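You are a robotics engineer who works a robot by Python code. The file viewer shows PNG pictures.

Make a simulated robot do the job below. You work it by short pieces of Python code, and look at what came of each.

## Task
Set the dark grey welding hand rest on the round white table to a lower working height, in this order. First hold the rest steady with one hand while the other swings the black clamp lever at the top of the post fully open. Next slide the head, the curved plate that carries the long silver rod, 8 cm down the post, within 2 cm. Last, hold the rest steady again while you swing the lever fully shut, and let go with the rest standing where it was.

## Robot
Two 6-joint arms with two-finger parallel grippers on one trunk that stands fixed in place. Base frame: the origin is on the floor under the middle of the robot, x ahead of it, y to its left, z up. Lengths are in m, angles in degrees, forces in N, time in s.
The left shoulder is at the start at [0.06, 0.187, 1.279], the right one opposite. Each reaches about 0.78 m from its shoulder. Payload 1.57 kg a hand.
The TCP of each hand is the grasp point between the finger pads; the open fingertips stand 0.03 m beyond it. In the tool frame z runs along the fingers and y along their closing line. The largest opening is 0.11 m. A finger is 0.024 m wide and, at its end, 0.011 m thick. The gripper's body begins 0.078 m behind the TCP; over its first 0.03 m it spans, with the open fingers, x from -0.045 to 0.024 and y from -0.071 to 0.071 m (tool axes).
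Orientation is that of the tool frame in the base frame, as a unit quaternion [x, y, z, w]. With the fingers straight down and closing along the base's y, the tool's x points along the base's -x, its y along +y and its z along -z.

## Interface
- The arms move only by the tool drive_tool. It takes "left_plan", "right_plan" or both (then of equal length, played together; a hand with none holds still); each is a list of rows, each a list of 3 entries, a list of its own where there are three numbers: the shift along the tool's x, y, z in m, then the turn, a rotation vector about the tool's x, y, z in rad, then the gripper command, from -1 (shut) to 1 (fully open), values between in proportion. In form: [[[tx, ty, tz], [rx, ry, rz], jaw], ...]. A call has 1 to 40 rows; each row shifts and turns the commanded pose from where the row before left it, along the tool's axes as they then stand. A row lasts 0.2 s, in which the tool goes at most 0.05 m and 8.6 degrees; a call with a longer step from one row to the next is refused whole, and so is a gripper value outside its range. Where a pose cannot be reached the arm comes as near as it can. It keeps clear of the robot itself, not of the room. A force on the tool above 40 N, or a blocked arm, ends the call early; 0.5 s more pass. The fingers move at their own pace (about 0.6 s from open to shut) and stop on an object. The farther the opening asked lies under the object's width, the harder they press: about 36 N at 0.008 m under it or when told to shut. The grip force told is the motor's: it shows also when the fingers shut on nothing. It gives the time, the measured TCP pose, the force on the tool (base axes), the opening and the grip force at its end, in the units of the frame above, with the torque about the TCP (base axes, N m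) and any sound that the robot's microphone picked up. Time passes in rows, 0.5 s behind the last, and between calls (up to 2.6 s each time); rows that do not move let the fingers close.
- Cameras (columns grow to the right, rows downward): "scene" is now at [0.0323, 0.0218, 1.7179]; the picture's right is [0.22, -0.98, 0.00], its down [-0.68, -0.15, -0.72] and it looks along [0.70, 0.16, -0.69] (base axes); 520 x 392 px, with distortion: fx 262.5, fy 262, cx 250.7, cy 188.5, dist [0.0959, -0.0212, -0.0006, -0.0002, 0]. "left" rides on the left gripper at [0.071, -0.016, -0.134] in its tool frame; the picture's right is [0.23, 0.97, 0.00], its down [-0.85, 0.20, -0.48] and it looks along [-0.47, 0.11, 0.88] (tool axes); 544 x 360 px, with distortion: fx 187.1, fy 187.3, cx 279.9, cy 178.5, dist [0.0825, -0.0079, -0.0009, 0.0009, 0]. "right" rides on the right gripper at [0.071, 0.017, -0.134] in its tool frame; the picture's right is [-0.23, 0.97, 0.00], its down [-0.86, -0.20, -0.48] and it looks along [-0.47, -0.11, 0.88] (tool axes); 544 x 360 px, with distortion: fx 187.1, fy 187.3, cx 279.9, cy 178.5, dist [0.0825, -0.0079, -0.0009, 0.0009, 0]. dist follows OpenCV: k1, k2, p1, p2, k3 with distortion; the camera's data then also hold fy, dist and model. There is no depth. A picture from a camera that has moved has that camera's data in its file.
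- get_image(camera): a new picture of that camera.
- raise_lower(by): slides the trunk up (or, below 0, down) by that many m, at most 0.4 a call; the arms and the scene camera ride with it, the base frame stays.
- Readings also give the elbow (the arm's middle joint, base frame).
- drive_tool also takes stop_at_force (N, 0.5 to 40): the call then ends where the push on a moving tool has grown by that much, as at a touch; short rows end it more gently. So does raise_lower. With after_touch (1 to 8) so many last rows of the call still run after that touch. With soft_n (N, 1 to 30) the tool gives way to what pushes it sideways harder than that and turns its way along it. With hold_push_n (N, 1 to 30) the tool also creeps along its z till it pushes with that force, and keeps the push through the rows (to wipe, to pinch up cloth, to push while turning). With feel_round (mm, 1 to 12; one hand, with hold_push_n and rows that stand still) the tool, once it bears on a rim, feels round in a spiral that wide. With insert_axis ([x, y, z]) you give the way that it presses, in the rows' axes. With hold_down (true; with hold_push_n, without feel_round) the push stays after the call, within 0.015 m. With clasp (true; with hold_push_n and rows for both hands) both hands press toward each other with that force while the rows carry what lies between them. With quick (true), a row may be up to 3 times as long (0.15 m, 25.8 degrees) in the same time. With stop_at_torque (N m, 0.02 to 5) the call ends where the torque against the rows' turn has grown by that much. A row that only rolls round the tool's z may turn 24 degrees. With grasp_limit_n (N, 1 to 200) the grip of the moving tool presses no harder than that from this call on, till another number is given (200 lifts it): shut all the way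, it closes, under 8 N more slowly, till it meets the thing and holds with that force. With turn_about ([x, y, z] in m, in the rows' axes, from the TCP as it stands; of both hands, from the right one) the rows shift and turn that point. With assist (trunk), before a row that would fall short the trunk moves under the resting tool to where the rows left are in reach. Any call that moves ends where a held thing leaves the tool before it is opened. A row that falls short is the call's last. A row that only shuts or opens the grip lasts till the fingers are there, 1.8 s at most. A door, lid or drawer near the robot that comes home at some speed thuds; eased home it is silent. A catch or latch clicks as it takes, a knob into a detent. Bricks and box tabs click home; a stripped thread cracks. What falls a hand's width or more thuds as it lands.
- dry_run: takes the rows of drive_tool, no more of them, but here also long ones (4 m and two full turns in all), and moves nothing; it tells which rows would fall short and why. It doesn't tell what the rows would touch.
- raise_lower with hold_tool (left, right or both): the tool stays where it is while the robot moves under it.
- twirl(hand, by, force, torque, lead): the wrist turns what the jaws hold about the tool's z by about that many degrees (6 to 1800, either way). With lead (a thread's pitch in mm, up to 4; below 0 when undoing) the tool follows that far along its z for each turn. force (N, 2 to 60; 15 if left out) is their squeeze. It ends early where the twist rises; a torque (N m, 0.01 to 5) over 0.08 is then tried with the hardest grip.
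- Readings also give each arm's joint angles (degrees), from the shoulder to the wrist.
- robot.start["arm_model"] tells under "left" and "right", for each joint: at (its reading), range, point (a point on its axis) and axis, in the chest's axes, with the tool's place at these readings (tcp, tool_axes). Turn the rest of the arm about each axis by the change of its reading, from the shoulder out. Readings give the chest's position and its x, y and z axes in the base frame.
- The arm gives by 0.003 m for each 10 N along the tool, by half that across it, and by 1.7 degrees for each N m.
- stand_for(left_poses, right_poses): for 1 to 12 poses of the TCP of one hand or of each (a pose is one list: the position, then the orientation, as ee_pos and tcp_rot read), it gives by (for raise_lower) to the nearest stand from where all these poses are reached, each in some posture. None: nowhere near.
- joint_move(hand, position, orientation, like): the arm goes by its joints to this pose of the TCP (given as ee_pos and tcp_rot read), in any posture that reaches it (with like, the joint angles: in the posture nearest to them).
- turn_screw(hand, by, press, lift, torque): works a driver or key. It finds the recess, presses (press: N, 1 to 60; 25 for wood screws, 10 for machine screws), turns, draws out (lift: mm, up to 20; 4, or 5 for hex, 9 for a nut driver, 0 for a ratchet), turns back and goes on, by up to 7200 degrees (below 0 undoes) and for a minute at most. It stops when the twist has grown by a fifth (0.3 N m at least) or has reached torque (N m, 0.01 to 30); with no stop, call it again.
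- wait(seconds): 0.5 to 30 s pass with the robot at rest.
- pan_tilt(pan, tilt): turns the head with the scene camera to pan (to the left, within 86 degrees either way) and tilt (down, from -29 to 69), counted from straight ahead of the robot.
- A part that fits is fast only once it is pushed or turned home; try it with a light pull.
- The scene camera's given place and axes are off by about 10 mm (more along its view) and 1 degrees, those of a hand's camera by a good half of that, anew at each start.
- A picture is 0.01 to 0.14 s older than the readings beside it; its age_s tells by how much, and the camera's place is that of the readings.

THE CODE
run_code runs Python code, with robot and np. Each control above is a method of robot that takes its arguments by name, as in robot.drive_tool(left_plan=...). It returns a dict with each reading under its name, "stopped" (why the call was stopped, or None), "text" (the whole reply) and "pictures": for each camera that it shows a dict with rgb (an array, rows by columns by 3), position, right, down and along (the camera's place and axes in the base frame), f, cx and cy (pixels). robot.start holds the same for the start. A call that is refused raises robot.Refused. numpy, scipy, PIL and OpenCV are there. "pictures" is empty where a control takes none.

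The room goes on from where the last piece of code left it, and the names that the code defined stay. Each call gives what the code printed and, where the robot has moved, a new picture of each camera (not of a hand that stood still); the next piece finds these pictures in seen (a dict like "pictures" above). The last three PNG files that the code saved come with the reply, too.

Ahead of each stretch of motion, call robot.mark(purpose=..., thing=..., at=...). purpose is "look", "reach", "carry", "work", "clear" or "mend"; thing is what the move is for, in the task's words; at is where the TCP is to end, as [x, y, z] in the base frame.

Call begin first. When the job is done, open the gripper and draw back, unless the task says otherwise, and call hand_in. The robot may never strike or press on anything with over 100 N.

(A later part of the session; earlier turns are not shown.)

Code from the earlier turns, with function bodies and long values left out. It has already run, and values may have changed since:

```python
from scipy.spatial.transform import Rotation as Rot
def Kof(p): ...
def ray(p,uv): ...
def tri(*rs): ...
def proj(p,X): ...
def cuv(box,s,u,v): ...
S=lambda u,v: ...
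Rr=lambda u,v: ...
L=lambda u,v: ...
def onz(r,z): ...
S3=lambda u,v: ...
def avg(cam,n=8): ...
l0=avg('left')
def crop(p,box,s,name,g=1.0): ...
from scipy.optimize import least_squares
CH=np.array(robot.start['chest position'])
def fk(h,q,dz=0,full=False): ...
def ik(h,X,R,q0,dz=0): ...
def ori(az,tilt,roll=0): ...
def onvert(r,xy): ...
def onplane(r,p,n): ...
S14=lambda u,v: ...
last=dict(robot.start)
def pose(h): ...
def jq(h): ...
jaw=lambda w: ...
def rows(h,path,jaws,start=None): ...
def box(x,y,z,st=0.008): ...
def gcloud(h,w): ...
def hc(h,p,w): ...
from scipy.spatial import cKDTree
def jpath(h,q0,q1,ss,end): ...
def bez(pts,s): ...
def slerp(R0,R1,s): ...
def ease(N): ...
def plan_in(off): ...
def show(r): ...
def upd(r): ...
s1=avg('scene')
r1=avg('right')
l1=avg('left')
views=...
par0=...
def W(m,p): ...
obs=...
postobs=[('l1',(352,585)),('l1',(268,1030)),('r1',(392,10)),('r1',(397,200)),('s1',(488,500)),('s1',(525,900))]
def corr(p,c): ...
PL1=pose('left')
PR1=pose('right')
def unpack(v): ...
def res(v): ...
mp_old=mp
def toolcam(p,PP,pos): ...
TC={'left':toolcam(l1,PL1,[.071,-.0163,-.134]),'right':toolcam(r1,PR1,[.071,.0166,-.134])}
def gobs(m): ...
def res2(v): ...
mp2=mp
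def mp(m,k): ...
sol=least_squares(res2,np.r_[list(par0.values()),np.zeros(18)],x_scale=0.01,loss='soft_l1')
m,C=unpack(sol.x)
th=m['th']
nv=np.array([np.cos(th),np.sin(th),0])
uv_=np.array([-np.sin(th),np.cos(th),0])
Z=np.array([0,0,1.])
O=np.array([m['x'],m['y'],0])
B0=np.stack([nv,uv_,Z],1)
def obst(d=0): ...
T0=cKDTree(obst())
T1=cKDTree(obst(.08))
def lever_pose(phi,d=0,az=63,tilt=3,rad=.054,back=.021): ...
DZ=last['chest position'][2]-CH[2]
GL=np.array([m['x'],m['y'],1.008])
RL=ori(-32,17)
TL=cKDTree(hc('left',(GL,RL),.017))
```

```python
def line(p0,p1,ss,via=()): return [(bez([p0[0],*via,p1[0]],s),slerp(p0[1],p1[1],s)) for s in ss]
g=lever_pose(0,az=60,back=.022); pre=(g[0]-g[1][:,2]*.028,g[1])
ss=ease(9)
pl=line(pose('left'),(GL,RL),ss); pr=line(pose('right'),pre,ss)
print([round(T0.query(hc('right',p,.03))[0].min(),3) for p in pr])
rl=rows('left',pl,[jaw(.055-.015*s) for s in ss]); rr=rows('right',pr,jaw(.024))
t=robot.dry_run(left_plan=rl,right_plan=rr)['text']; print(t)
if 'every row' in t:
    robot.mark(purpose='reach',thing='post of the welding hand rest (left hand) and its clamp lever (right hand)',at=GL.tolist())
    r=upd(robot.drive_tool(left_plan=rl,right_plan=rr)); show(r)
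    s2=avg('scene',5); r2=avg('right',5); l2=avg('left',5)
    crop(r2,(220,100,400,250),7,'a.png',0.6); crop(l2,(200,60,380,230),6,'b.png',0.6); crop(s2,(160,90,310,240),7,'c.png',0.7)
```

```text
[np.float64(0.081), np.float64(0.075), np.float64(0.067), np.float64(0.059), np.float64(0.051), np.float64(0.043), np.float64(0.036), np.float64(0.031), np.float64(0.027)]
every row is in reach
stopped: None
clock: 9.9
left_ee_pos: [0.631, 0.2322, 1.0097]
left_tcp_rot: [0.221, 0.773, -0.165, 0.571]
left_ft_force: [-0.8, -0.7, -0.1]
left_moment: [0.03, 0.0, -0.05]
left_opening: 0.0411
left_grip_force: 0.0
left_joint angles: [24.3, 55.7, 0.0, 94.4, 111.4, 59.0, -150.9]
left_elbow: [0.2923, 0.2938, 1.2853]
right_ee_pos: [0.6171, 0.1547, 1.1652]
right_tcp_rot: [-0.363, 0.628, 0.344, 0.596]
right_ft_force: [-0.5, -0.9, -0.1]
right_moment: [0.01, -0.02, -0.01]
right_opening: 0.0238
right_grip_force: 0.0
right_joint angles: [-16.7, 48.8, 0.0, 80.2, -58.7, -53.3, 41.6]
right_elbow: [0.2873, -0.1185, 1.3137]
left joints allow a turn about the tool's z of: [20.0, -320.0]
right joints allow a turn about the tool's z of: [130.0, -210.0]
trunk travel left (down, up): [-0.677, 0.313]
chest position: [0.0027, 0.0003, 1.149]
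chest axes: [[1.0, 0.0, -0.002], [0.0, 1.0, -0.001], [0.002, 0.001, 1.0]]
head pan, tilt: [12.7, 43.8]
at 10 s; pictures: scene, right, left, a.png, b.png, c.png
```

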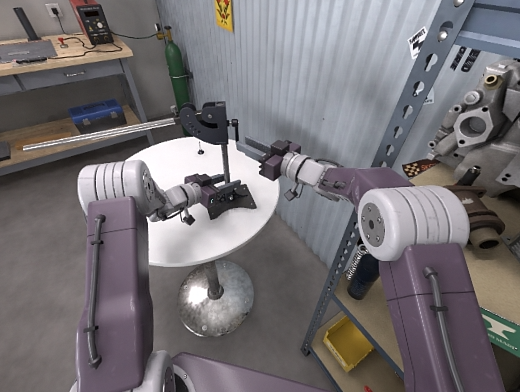

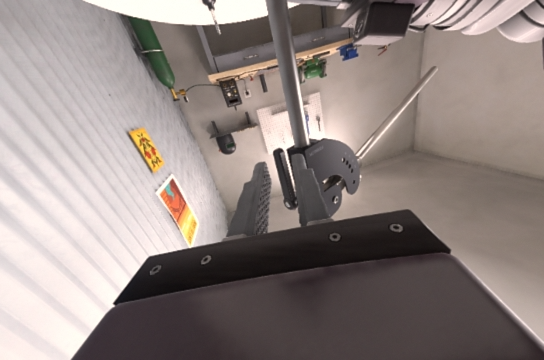

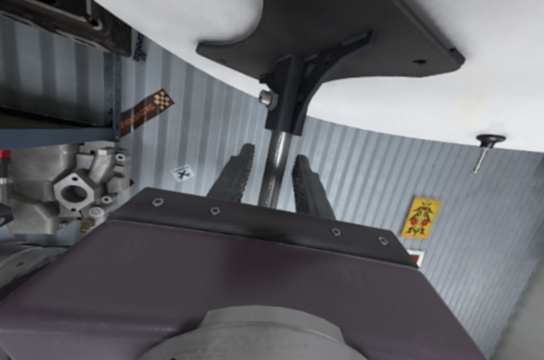

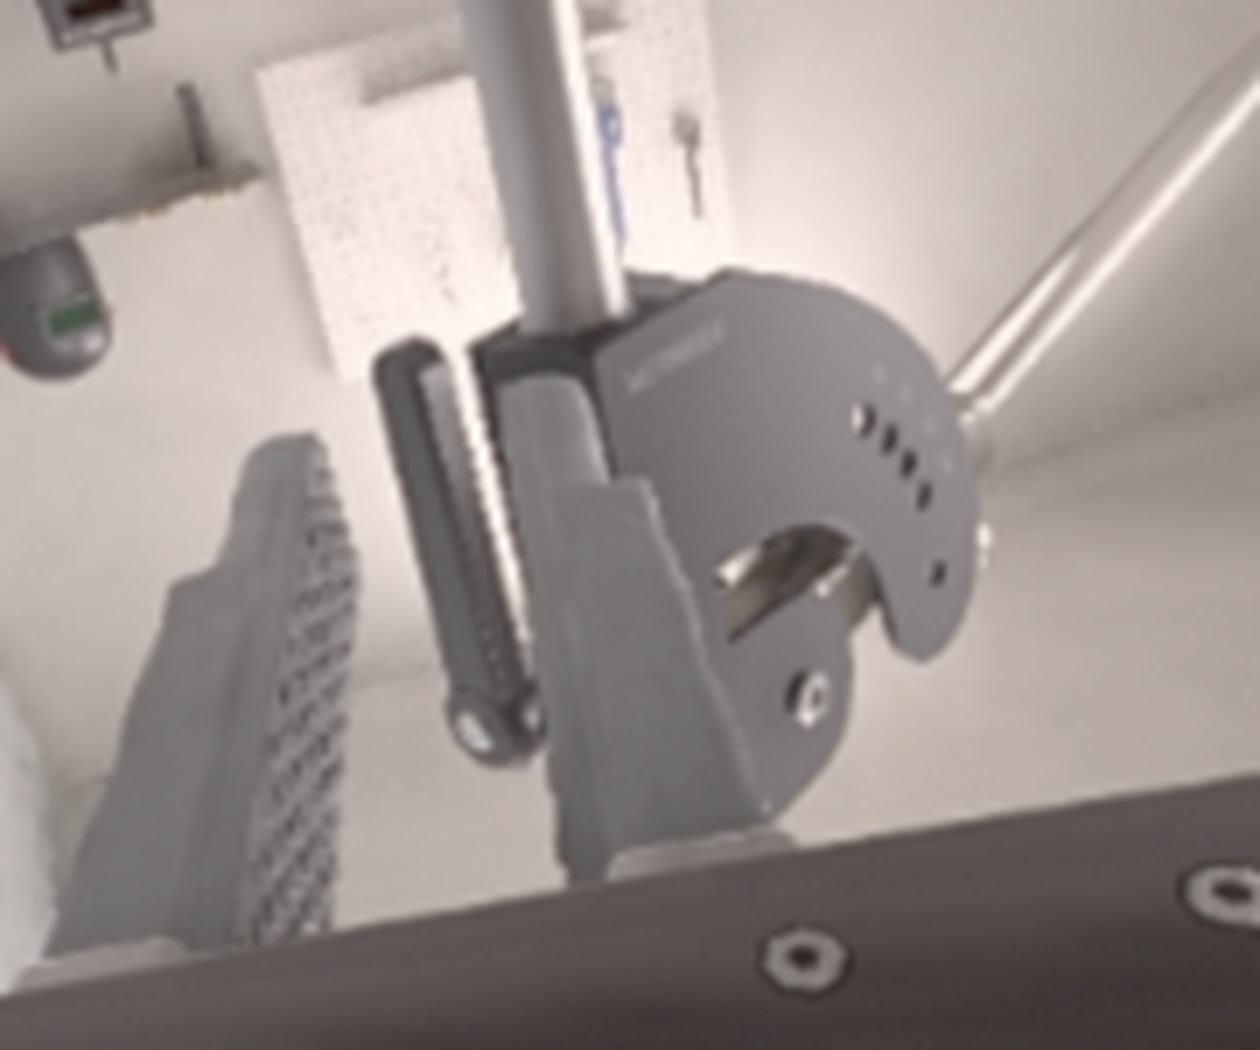

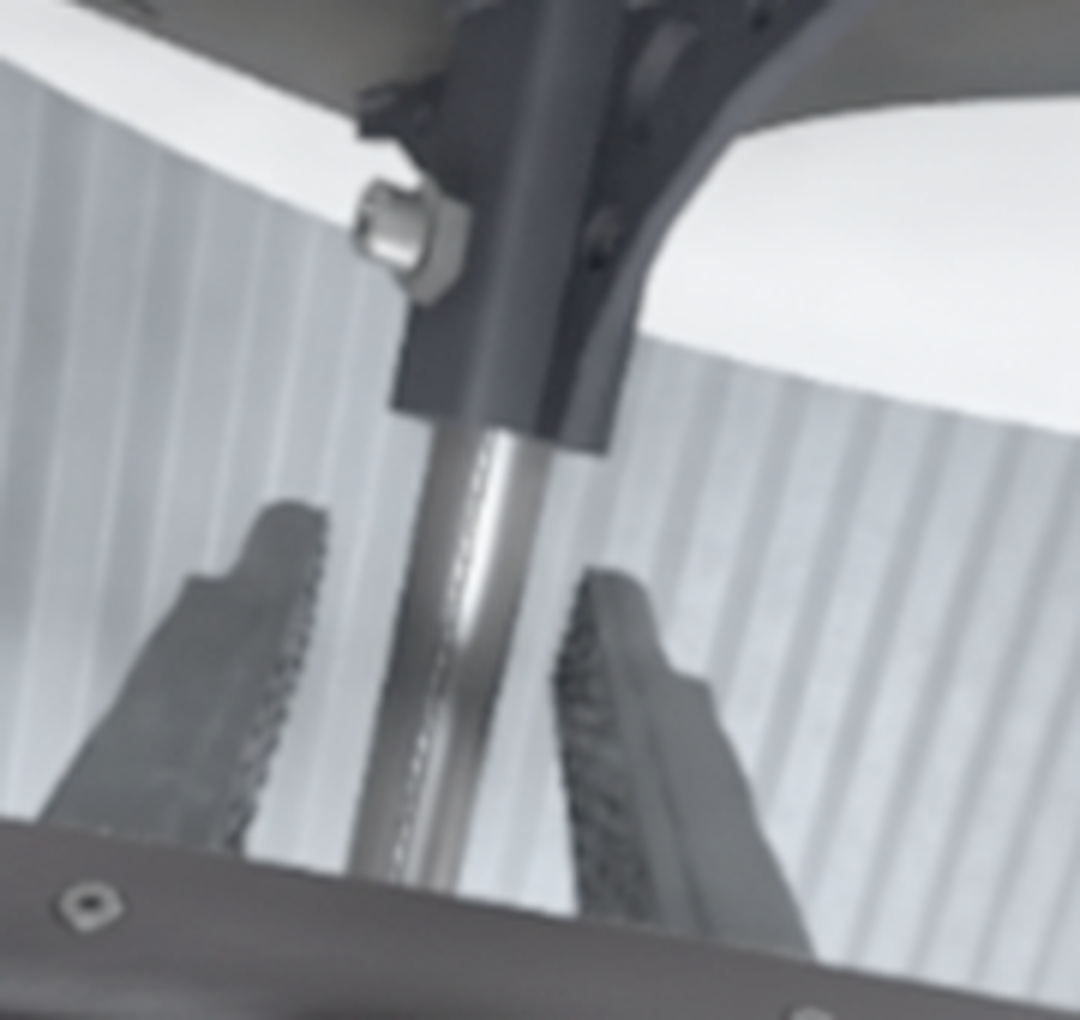

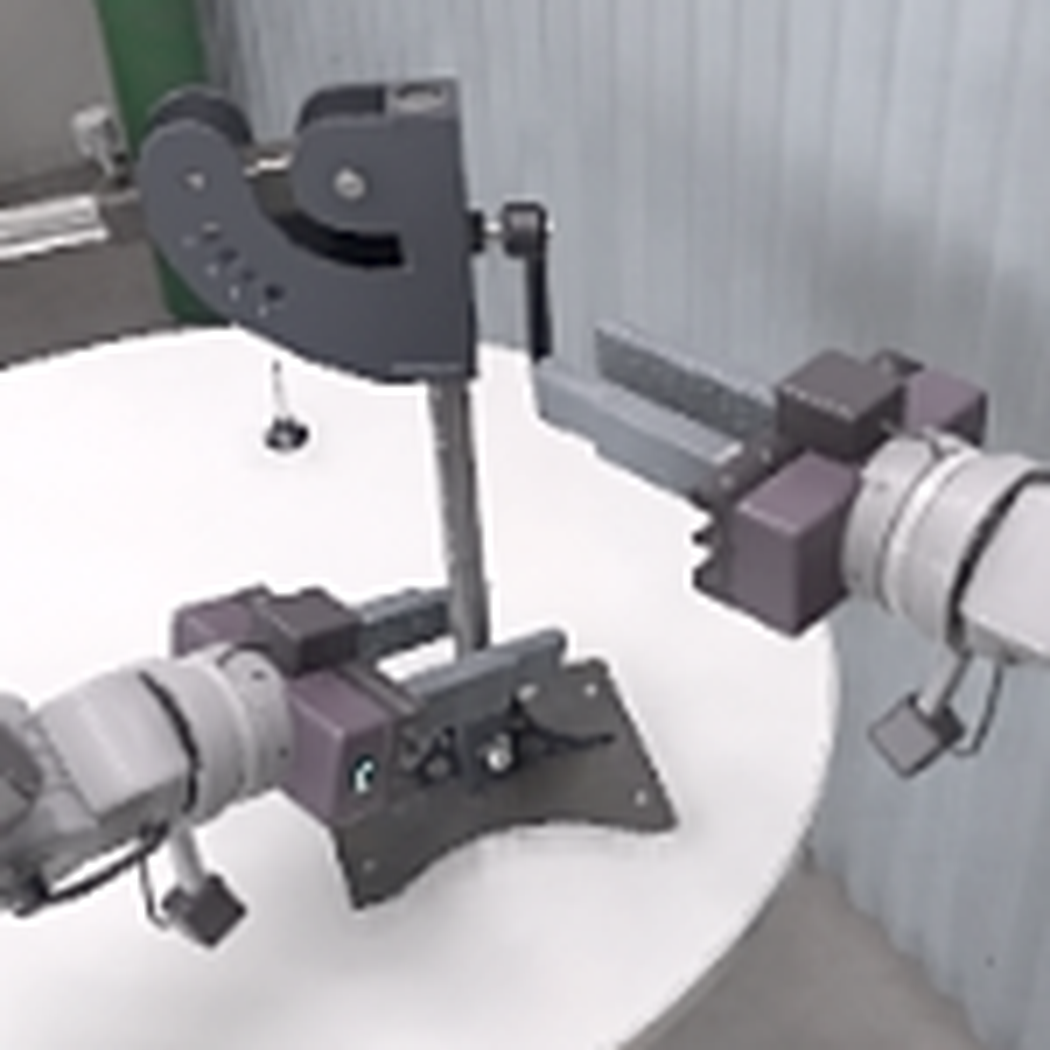

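```python
views.update(r2=(r2,'right',(220,100),7),l2=(l2,'left',(200,60),6))
for k,uv in dict(nb=(596,350),fb=(467,347),hub=(474,730),tip=(410,357),piv=(812,700),hole=(937,573)).items(): obs[k]['r2']=uv
postobs+=[('l2',(491,450)),('l2',(402,875)),('r2',(520,10)),('r2',(574,310))]
sol=least_squares(res2,sol.x,x_scale=0.01,loss='soft_l1')
m,C=unpack(sol.x); print({k:round(float(v),4) for k,v in m.items()},np.degrees(m['th']),np.sqrt(np.mean(sol.fun**2)))
V={k:corr(p,C[c]) for k,(p,c,_,_) in views.items()}
print({k:(proj(V['r2'],W(m,mp(m,k)))[0]-cuv(*views['r2'][2:],*d['r2'])).round(1).tolist() for k,d in obs.items() if 'r2' in d})
th=m['th']; nv=np.array([np.cos(th),np.sin(th),0]); uv_=np.array([-np.sin(th),np.cos(th),0]); O=np.array([m['x'],m['y'],0]); B0=np.stack([nv,uv_,Z],1)
X,R=pose('left'); print(R.T@(O+Z*X[2]-X))
X,R=pose('right'); print(R.T@(W(m,mp(m,'tip'))-X), R.T@(W(m,mp(m,'nb'))-X), R.T@(W(m,mp(m,'fb'))-X))
```

```text
{'x': 0.6323, 'y': 0.2333, 'th': 0.267, 'a': 0.0138, 'b': 0.0129, 'zb': 1.1606, 'zt': 1.2692, 's': 0.01, 'z1': 1.2112, 'z2': 1.2256, 'uh': 0.0807, 'zh': 1.2491, 'up': 0.026, 'pn': 0.004, 'ue': 0.0428, 'un': 0.0219, 'zl': 1.2169, 'ut': 0.0378, 'nt': -0.002, 'ztip': 1.1513, 'hn': 0.0397, 'hu': 0.0665, 'zp': 0.9219, 'zpv': 1.2473, 'nh': -0.0144, 'xs': 0.023, 'zs': -0.0856, 'y1': 0.0249, 'y2': 0.0453, 'xf': 0.0107, 'thb': 0.5364} 15.300744996865646 0.6417040432900772
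{'nb': [-1.1, 1.1], 'fb': [-0.6, 0.3], 'hole': [-0.6, 0.2], 'piv': [-0.1, -0.1], 'hub': [0.1, 0.8], 'tip': [-0.1, 0.0]}
[-0.0001  0.0016  0.0004]
[0.0114 0.0007 0.0483] [0.0016 0.0267 0.057 ] [0.0006 0.0073 0.0765]
at 10 s; pictures: none, as the robot has not moved
```

```python
def brief(r):
    print('stopped:',r['stopped'],'t',r['clock'])
    for h in('left','right'): print(h,r[h+'_ee_pos'],'F(n,u,z)',(B0.T@np.array(r[h+'_ft_force'])).round(1),'M',(B0.T@np.array(r[h+'_moment'])).round(2),'open',r[h+'_opening'],r[h+'_grip_force'],r[h+'_joint angles'])
    for l in r['text'].splitlines():
        if not l.startswith(('left_','right_','clock','chest a','head','trunk','left joints','right joints')): print(l)
z3=[0,0,0]
robot.mark(purpose='reach',thing='post of the welding hand rest (left hand) and its clamp lever (right hand)',at=(X+R@[0,.0005,.0265]).tolist())
rl=[[[0,.0013,0],z3,jaw(.03)]]+[[z3,z3,-1]]*4
rr=[[[0,.0001,d],z3,jaw(.024)] for d in (.005,.007,.007,.005,.0025)]
r=upd(robot.drive_tool(left_plan=rl,right_plan=rr)); brief(r)
r=upd(robot.drive_tool(right_plan=[[z3,z3,-1]],grasp_limit_n=8)); brief(r)
s3=avg('scene',4); r3=avg('right',4)
crop(r3,(220,100,400,250),7,'a.png',0.6); crop(s3,(160,90,310,240),7,'c.png',0.7)
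```

```text
stopped: None t 11.3
left [0.6309, 0.2333, 1.0083] F(n,u,z) [-3.9 -1.9  0.5] M [ 0.04 -0.01  0.11] open 0.0178 35.6 [24.4, 55.9, 0.0, 93.9, 111.2, 58.9, -150.7]
right [0.6307, 0.1778, 1.1647] F(n,u,z) [ 0.7 -0.8  0.1] M [ 0.01 -0.    0.04] open 0.0238 0.0 [-18.9, 52.9, 0.0, 71.9, -59.4, -49.7, 45.0]
chest position: [0.0027, 0.0015, 1.1486]
stopped: None t 13.1
left [0.6309, 0.2334, 1.0083] F(n,u,z) [-3.3 -0.3  1.2] M [ 0.09 -0.05  0.1 ] open 0.0178 36.0 [24.4, 55.9, 0.0, 93.9, 111.2, 58.9, -150.7]
right [0.6316, 0.1774, 1.1648] F(n,u,z) [-0.2 -2.2  0.8] M [ 0.02 -0.01 -0.03] open 0.0151 8.9 [-18.9, 52.8, 0.0, 72.2, -59.0, -49.8, 44.3]
chest position: [0.0028, 0.0012, 1.1485]
at 13 s; pictures: scene, right, left, a.png, c.png
```

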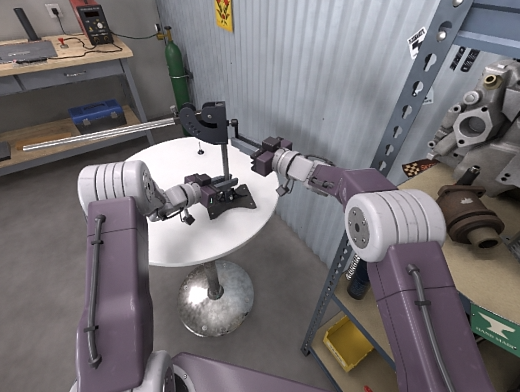

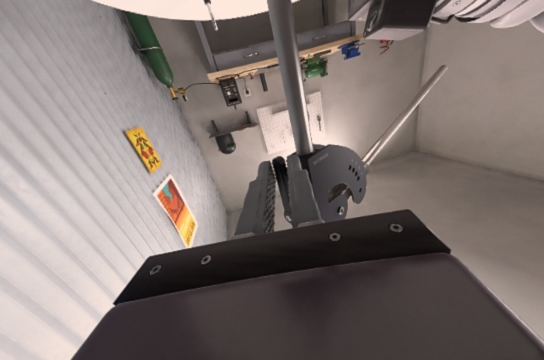

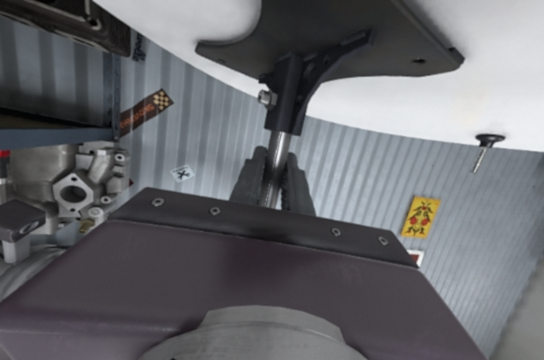

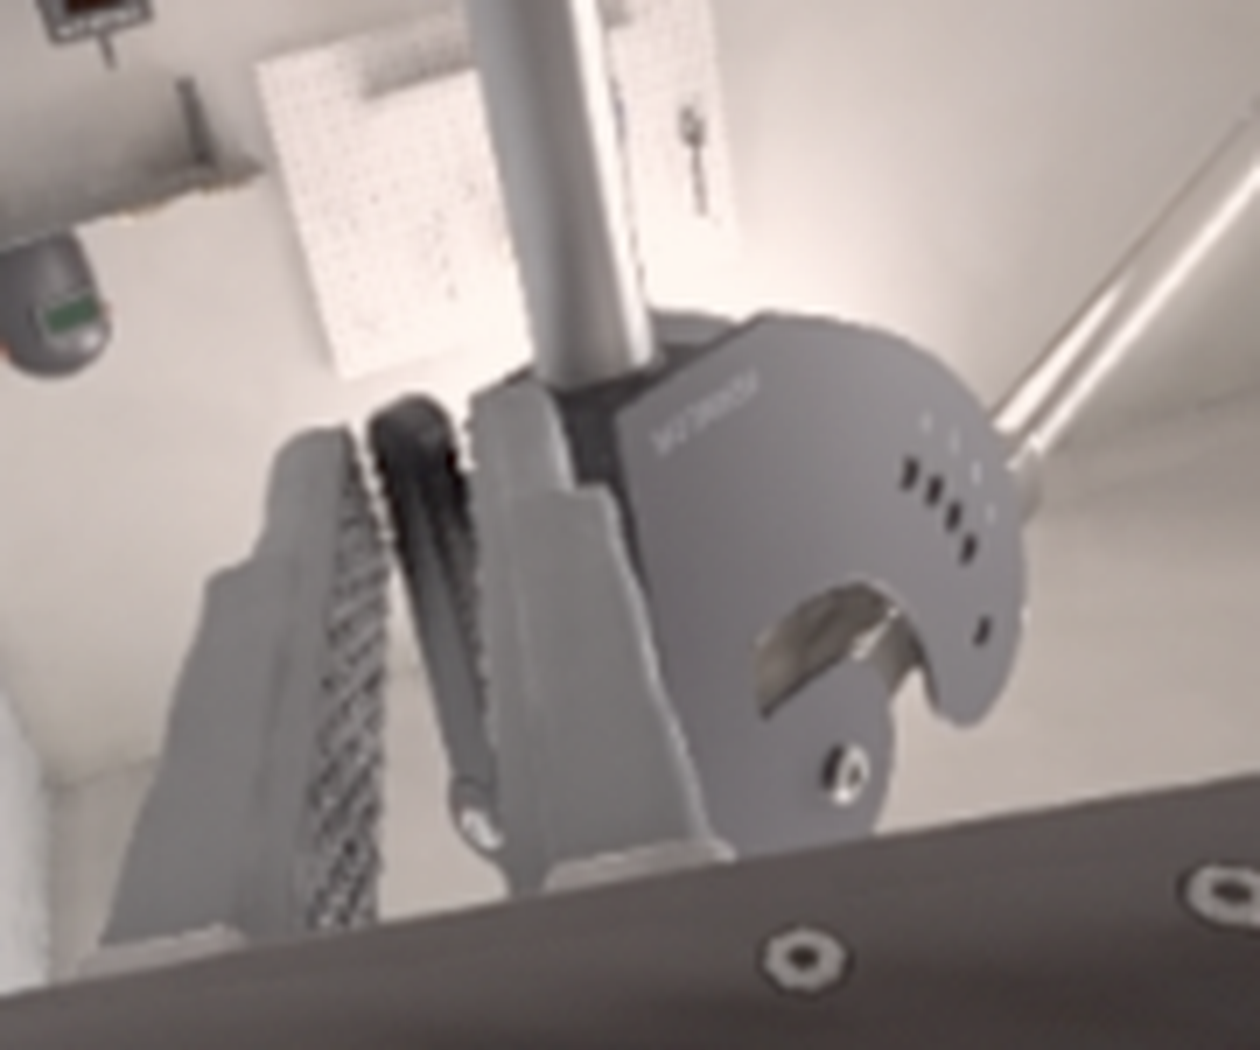

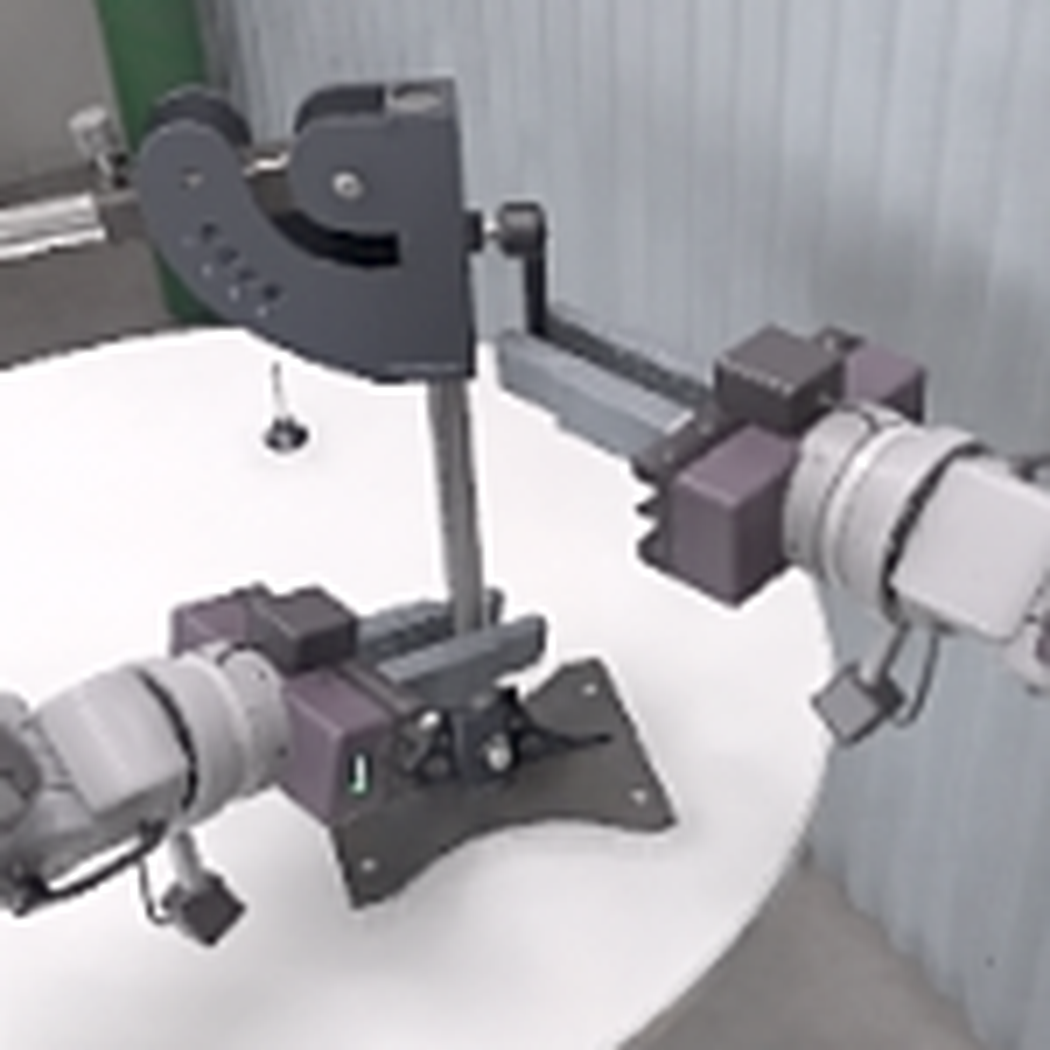

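```python
def LP(phi,d=0,az=None,tilt=3,rad=.053,back=.022):
    if az is None: az=60-5*np.clip(phi/80,0,1)
    return lever_pose(phi,d,az=az,tilt=tilt,rad=rad,back=back)
def where(d=0):
    X,R=pose('right'); p=B0.T@(X+R[:,2]*.022-O)-[0,0,m['zl']-d]
    return np.degrees(np.arctan2(p[0],-p[2])),np.hypot(p[0],p[2]),p[1]
print(where())
path=[LP(p) for p in np.arange(2,25,2.)]
robot.mark(purpose='work',thing='black clamp lever',at=path[-1][0].tolist())
r=upd(robot.drive_tool(right_plan=rows('right',path,-1,LP(0)),stop_at_force=7)); brief(r); print(where())
def look():
    global sx,rx
    sx=avg('scene',4); rx=avg('right',4)
    crop(rx,(200,80,400,260),6,'a.png',0.6); crop(sx,(160,80,310,240),7,'c.png',0.7)
look()
```

```text
(np.float64(0.3081493329859357), np.float64(0.05311681244067644), np.float64(-0.03838030412963174))
stopped: stopped in row 6 (right hand): the force on the tool changed by as much as was asked; the commanded pose now lies on the row's line, as far along as the tool got t 14.8
left [0.6331, 0.2328, 1.0078] F(n,u,z) [-1.5 -2.   0. ] M [ 0.12 -0.24  0.28] open 0.0178 36.5 [24.2, 55.7, 0.0, 94.2, 112.1, 58.4, -150.8]
right [0.635, 0.1783, 1.1643] F(n,u,z) [-2.  -3.5  0.5] M [ 0.04  0.1  -0.03] open 0.0162 5.4 [-18.9, 53.8, 0.0, 70.1, -60.3, -49.5, 41.6]
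chest position: [0.0019, 0.0004, 1.1476]
stopped in row 6 (right hand): the force on the tool changed by as much as was asked; the commanded pose now lies on the row's line, as far along as the tool got
(np.float64(3.9028115083253767), np.float64(0.05378851981365666), np.float64(-0.03826993264917592))
at 15 s; pictures: scene, right, a.png, c.png
```

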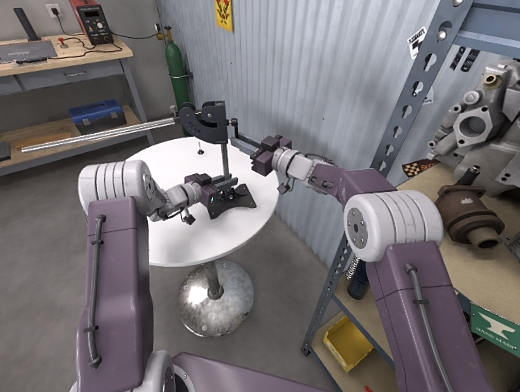

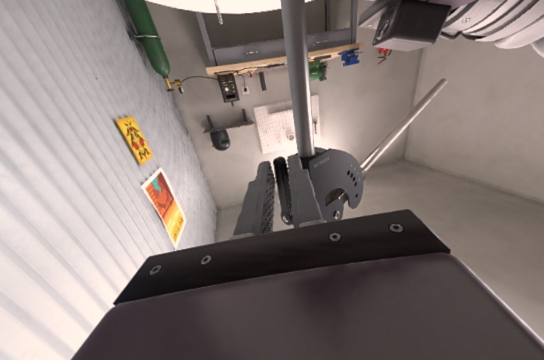

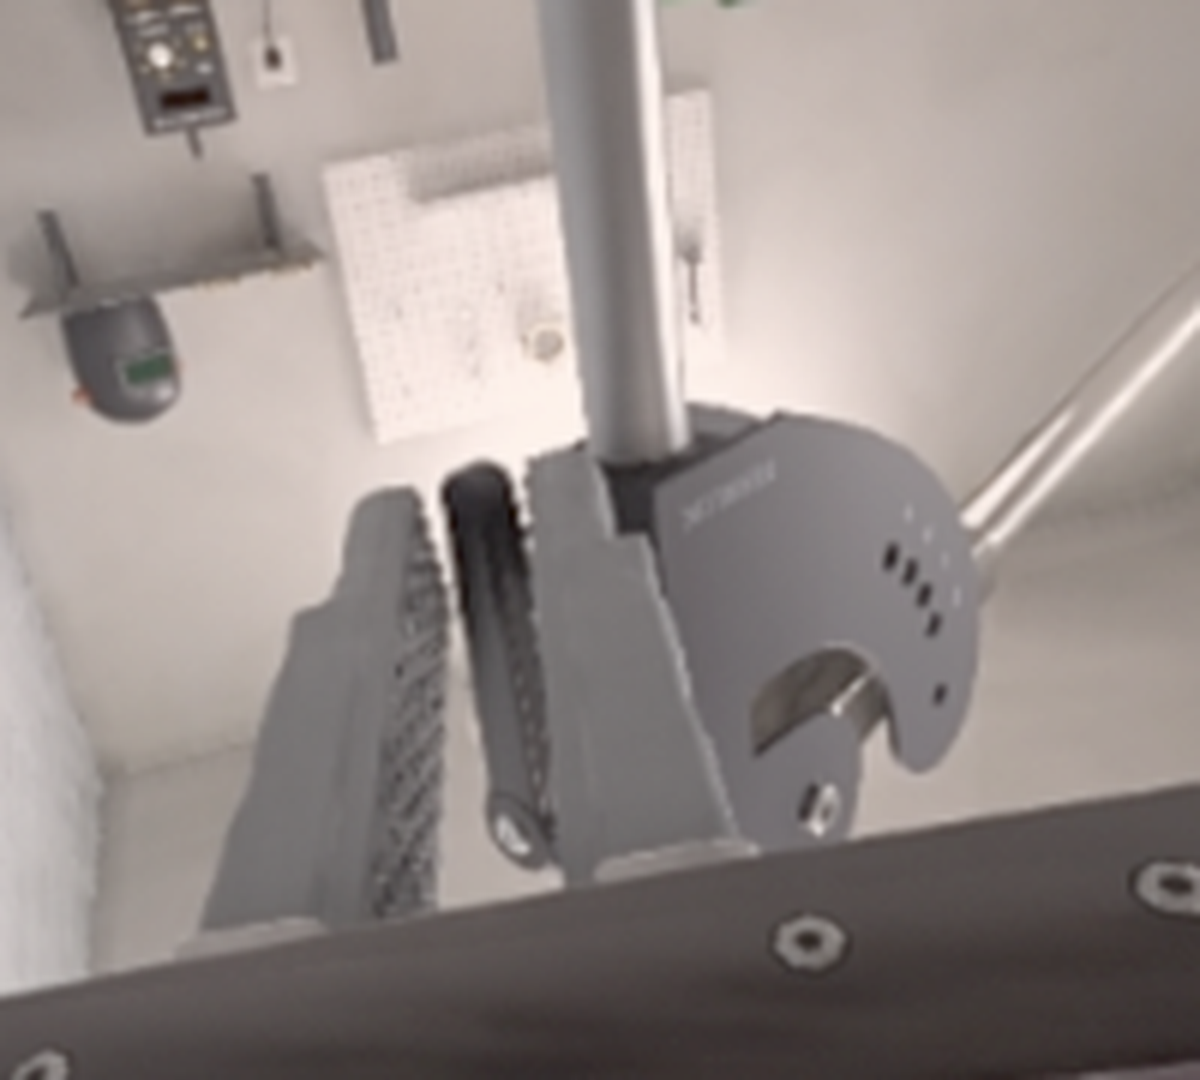

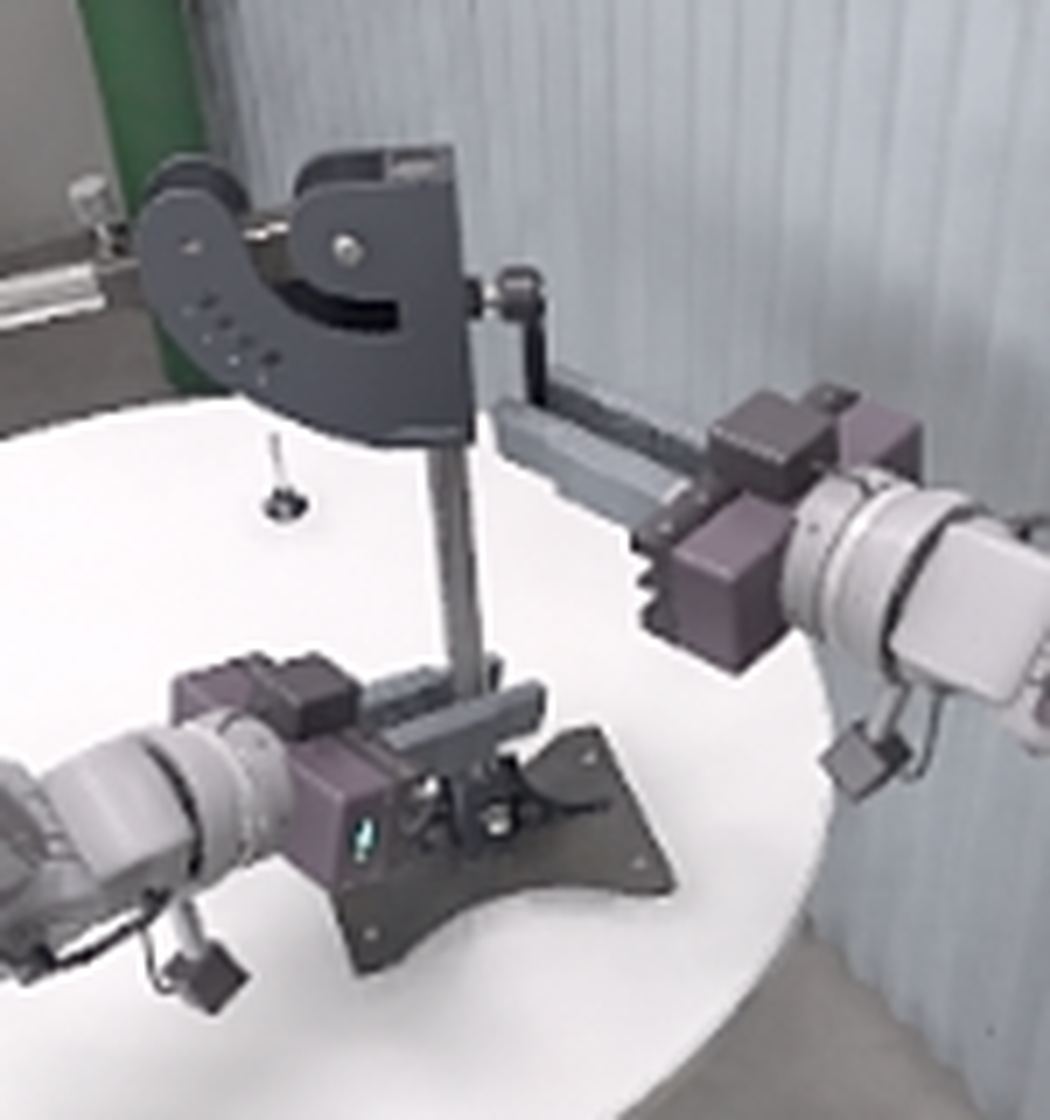

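```python
path=[LP(p) for p in np.arange(2,-27,-2.)]
robot.mark(purpose='work',thing='black clamp lever',at=path[-1][0].tolist())
r=upd(robot.drive_tool(right_plan=rows('right',path,-1),stop_at_force=10)); brief(r); print(where())
look()
```

```text
stopped: stopped in row 6 (right hand): the force on the tool changed by as much as was asked; the commanded pose now lies on the row's line, as far along as the tool got t 16.4
left [0.6334, 0.2333, 1.0069] F(n,u,z) [ 0.9 -1.5  0.6] M [-0.01 -0.12 -0.07] open 0.0178 36.6 [24.3, 55.6, 0.0, 94.3, 111.3, 58.7, -150.7]
right [0.6315, 0.1768, 1.1644] F(n,u,z) [ 0.4 -1.6 -0.1] M [-0.07 -0.04 -0.04] open 0.0154 6.7 [-19.3, 52.0, 0.0, 73.5, -57.7, -49.1, 44.8]
chest position: [0.003, 0.0017, 1.1502]
stopped in row 6 (right hand): the force on the tool changed by as much as was asked; the commanded pose now lies on the row's line, as far along as the tool got
(np.float64(0.2746588843848739), np.float64(0.05362359610550717), np.float64(-0.03917404236833653))
at 16 s; pictures: scene, right, a.png, c.png
```

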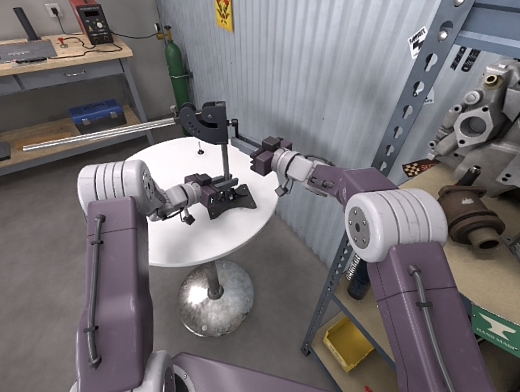

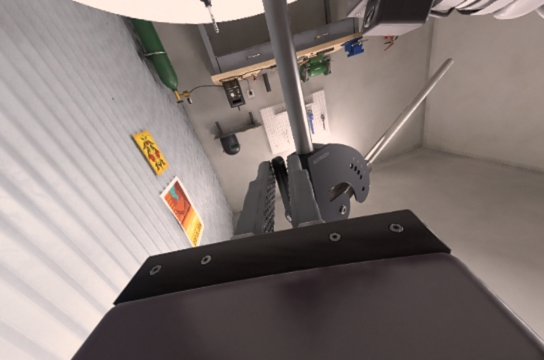

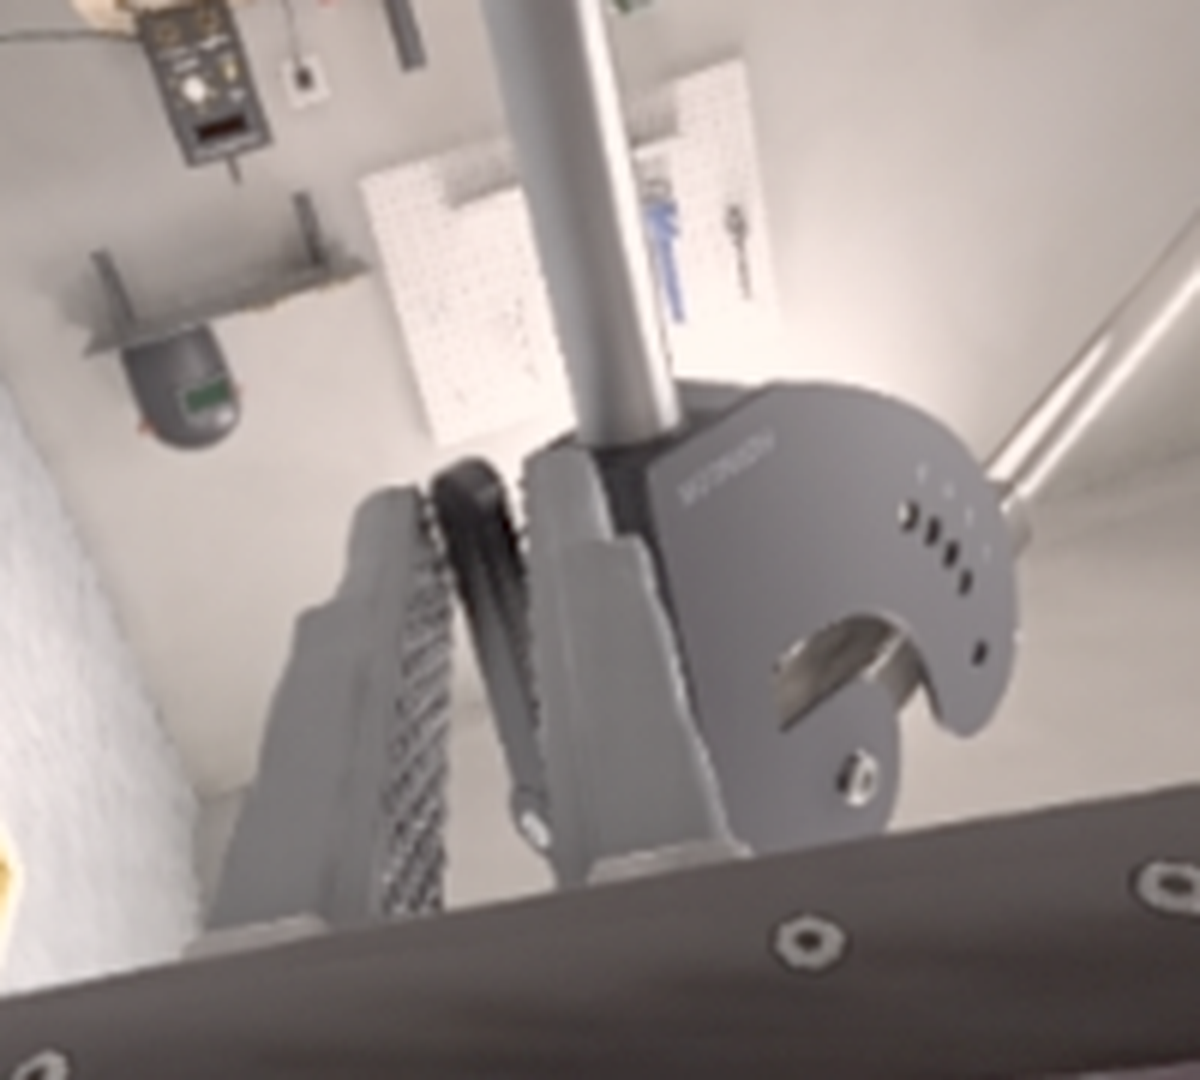

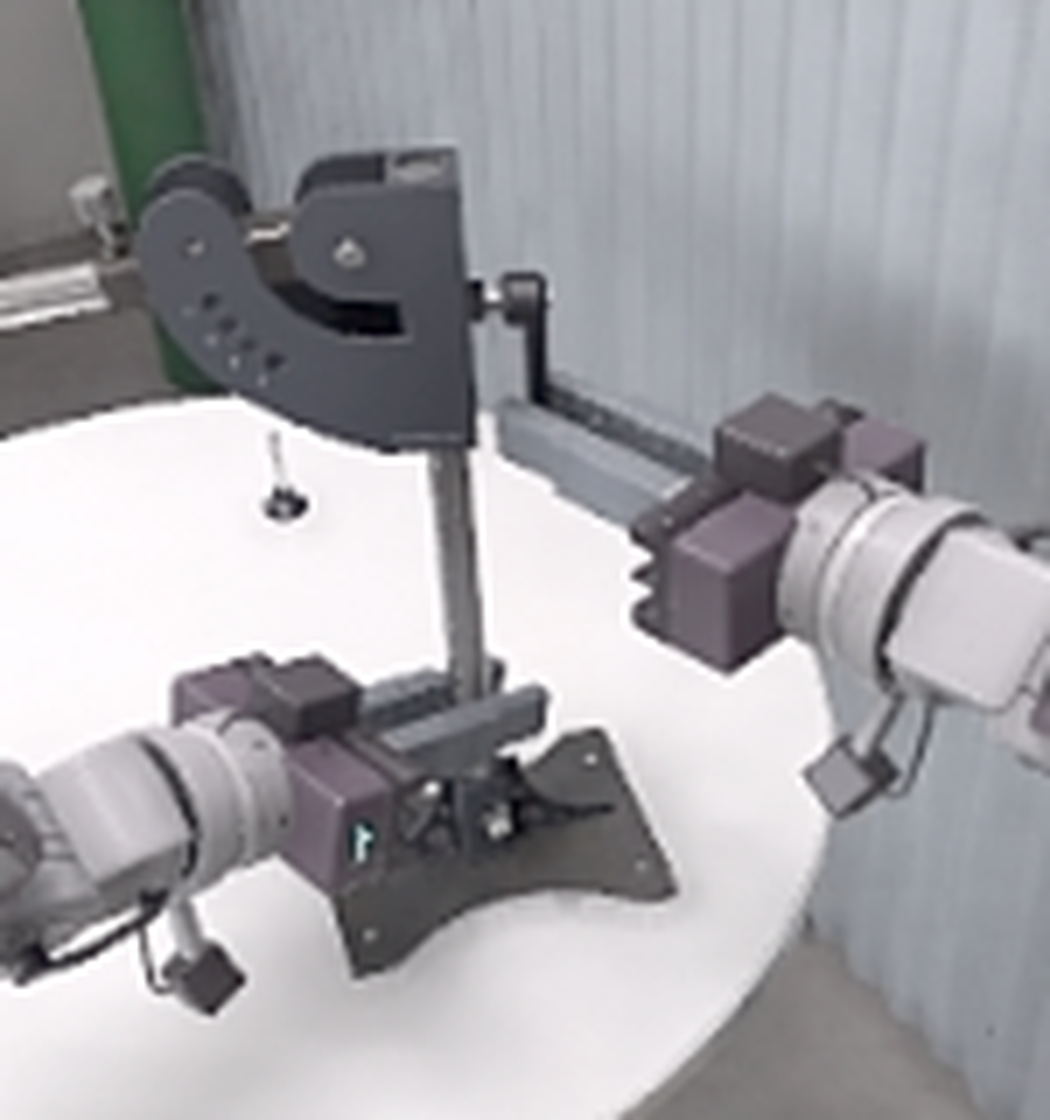

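```python
def fitlever(p,boxo,s,pts,posts,d0=0,phi0=0,free_d=False):
    cam=corr(p,C['right'])
    def T(v,q):
        q=np.array(q,float)-[0,0,d0+v[7]]-[0,0,1.15]
        return W(m,Rot.from_rotvec(v[3:6]).apply(q)+[0,0,1.15]+v[:3])
    def f(v):
        out=[]
        for k,uv in pts.items():
            q=np.array(mp(m,k),float)
            if k=='tip':
                hub=np.array([0,0,m['zl']]); q=hub+Rot.from_euler('y',-v[6]).apply(q-hub)
            out+=list((proj(cam,T(v,q))[0]-cuv(boxo,s,*uv))/.5)
        a=T(v,(0,0,1.1)); b=T(v,(0,0,1.2))-a
        for uv in posts:
            o,d=ray(cam,cuv(boxo,s,*uv)); nn=np.cross(d,b); out.append((a-o)@nn/np.linalg.norm(nn)/.0005)
        return np.r_[out,v[:3]/.005,v[3:6]/.1,v[7]/(1 if free_d else 1e-4)]
    s_=least_squares(f,np.r_[np.zeros(6),np.radians(phi0),0],x_scale=.01)
    print('shift',s_.x[:3],'rot',np.degrees(s_.x[3:6]).round(1),'lever',np.degrees(s_.x[6]).round(1),'d',d0+s_.x[7],'rms',np.sqrt(np.mean(s_.fun**2)).round(2))
fitlever(r2,(220,100),7,dict(nb=(596,350),hub=(474,730),tip=(410,357),piv=(812,700),hole=(937,573)),[(520,10),(574,310)])
fitlever(r3,(220,100),7,dict(tip=(410,418),hub=(480,825),nb=(620,412),piv=(850,772),hole=(983,631)),[(537,10),(592,350)])
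fitlever(r3,(200,80),6,dict(tip=(478,482),hub=(510,832),nb=(657,488),piv=(822,808),hole=(940,693)),[(602,10),(638,440)])
fitlever(rx,(200,80),6,dict(tip=(466,478),hub=(533,827),nb=(650,470),piv=(862,780),hole=(980,652)),[(548,10),(628,420)])
crop(r1,(308,135,350,172),26,'a.png',0.5); crop(r2,(268,175,312,215),24,'b.png',0.5)
```

```text
shift [-0.0011  0.0001 -0.0007] rot [0.  0.5 0.5] lever 0.2 d 2.732791675244325e-07 rms 0.56
shift [ 0.0005 -0.0004  0.    ] rot [-0.2  0.9  0.9] lever 0.5 d -1.2333539747091014e-08 rms 0.5
shift [-0.0014 -0.0001  0.0024] rot [2.7 4.2 1.5] lever 0.7 d -9.092925852145873e-07 rms 0.53
shift [-0.0004 -0.0013 -0.001 ] rot [-0.4  1.4  1.2] lever 0.2 d 3.94784396027351e-07 rms 0.54
at 16 s; pictures: a.png, b.png
```

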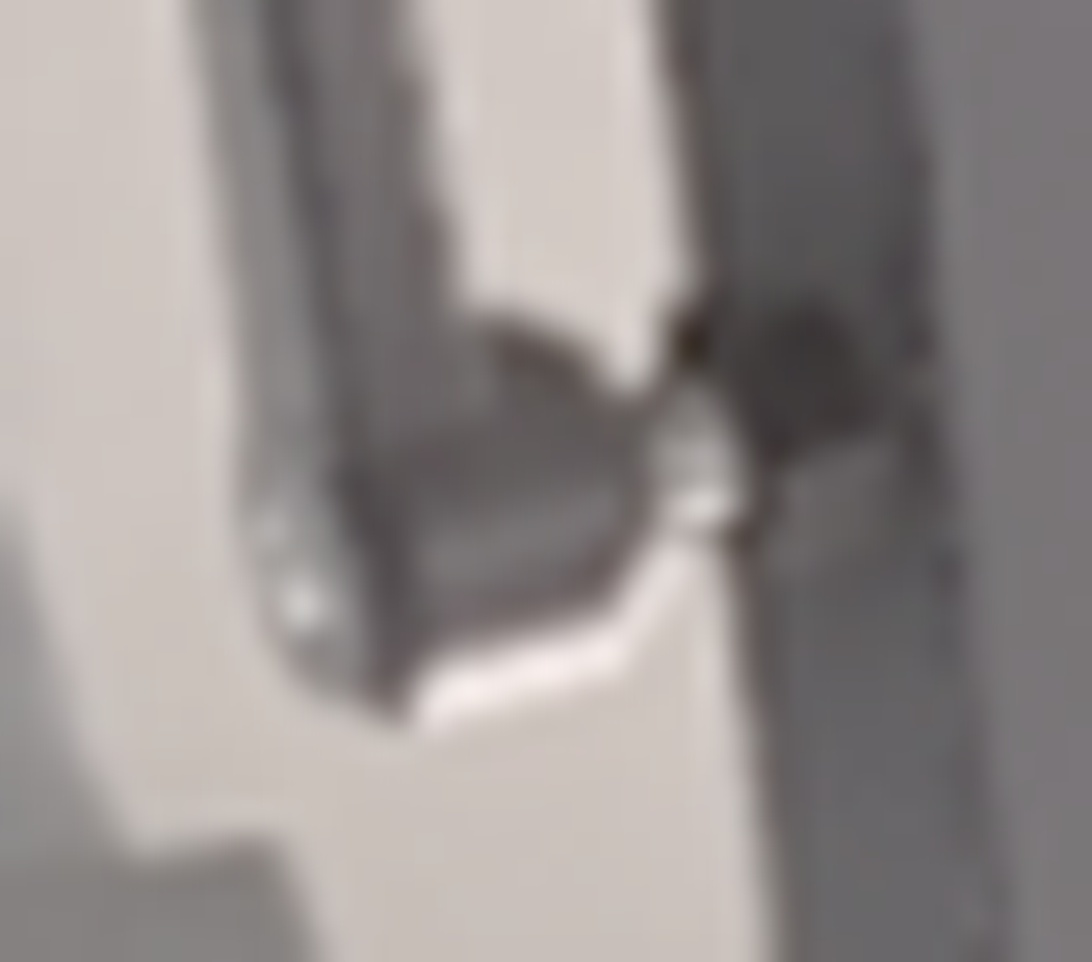

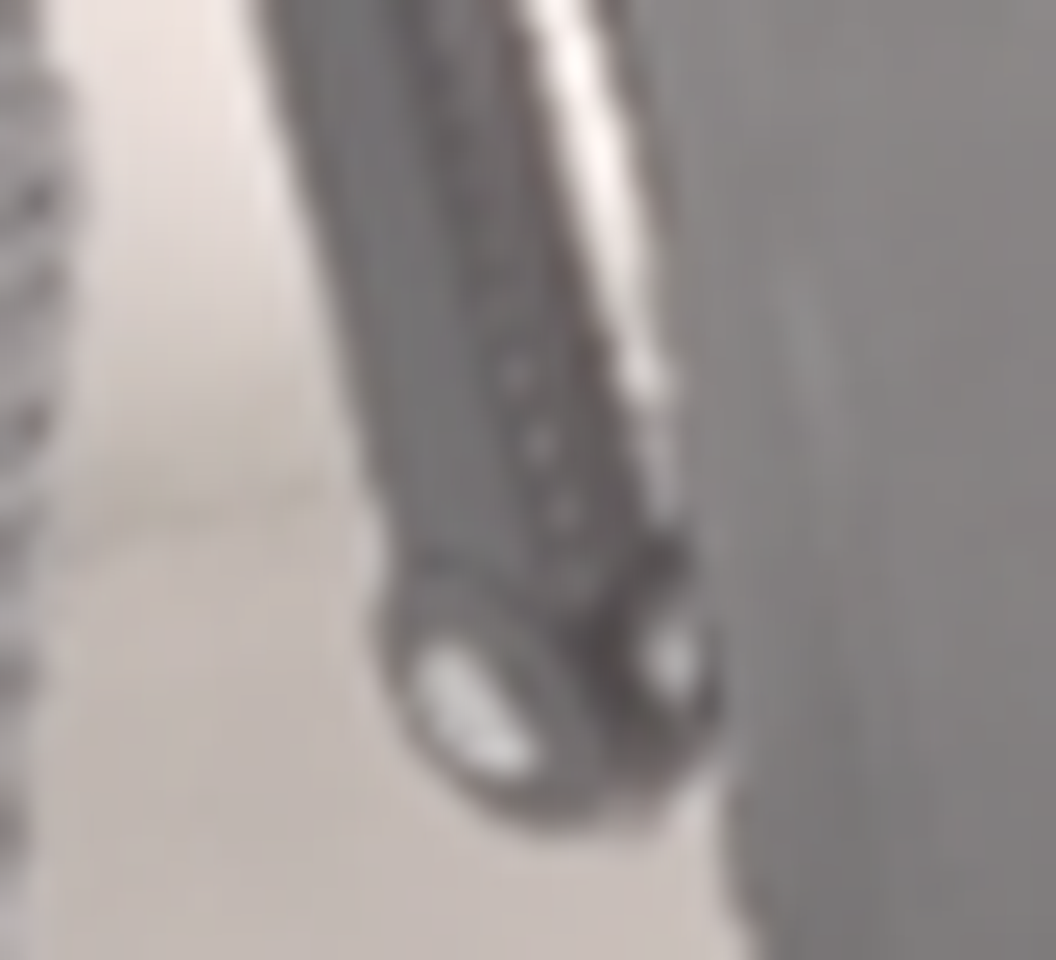

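```python
path=[LP(p) for p in (2,5,8,11,14,14,14)]
robot.mark(purpose='work',thing='black clamp lever',at=path[-1][0].tolist())
r=upd(robot.drive_tool(right_plan=rows('right',path,-1),stop_at_force=18,grasp_limit_n=15)); brief(r); print(where())
look()
```

```text
stopped: None t 17.9
left [0.6368, 0.2337, 1.0095] F(n,u,z) [14.  -1.4 -0.2] M [-0.14  0.59  0.1 ] open 0.0178 35.9 [24.2, 55.6, 0.0, 93.3, 110.8, 57.9, -148.5]
right [0.6408, 0.1807, 1.1664] F(n,u,z) [-12.2  -1.5  -1.5] M [0.27 0.42 0.14] open 0.0179 15.2 [-19.1, 54.3, 0.0, 68.0, -61.1, -48.1, 38.9]
chest position: [0.003, 0.0016, 1.1503]
(np.float64(11.010620099417968), np.float64(0.05263734441599933), np.float64(-0.037659481416126725))
at 18 s; pictures: scene, right, left, a.png, c.png
```

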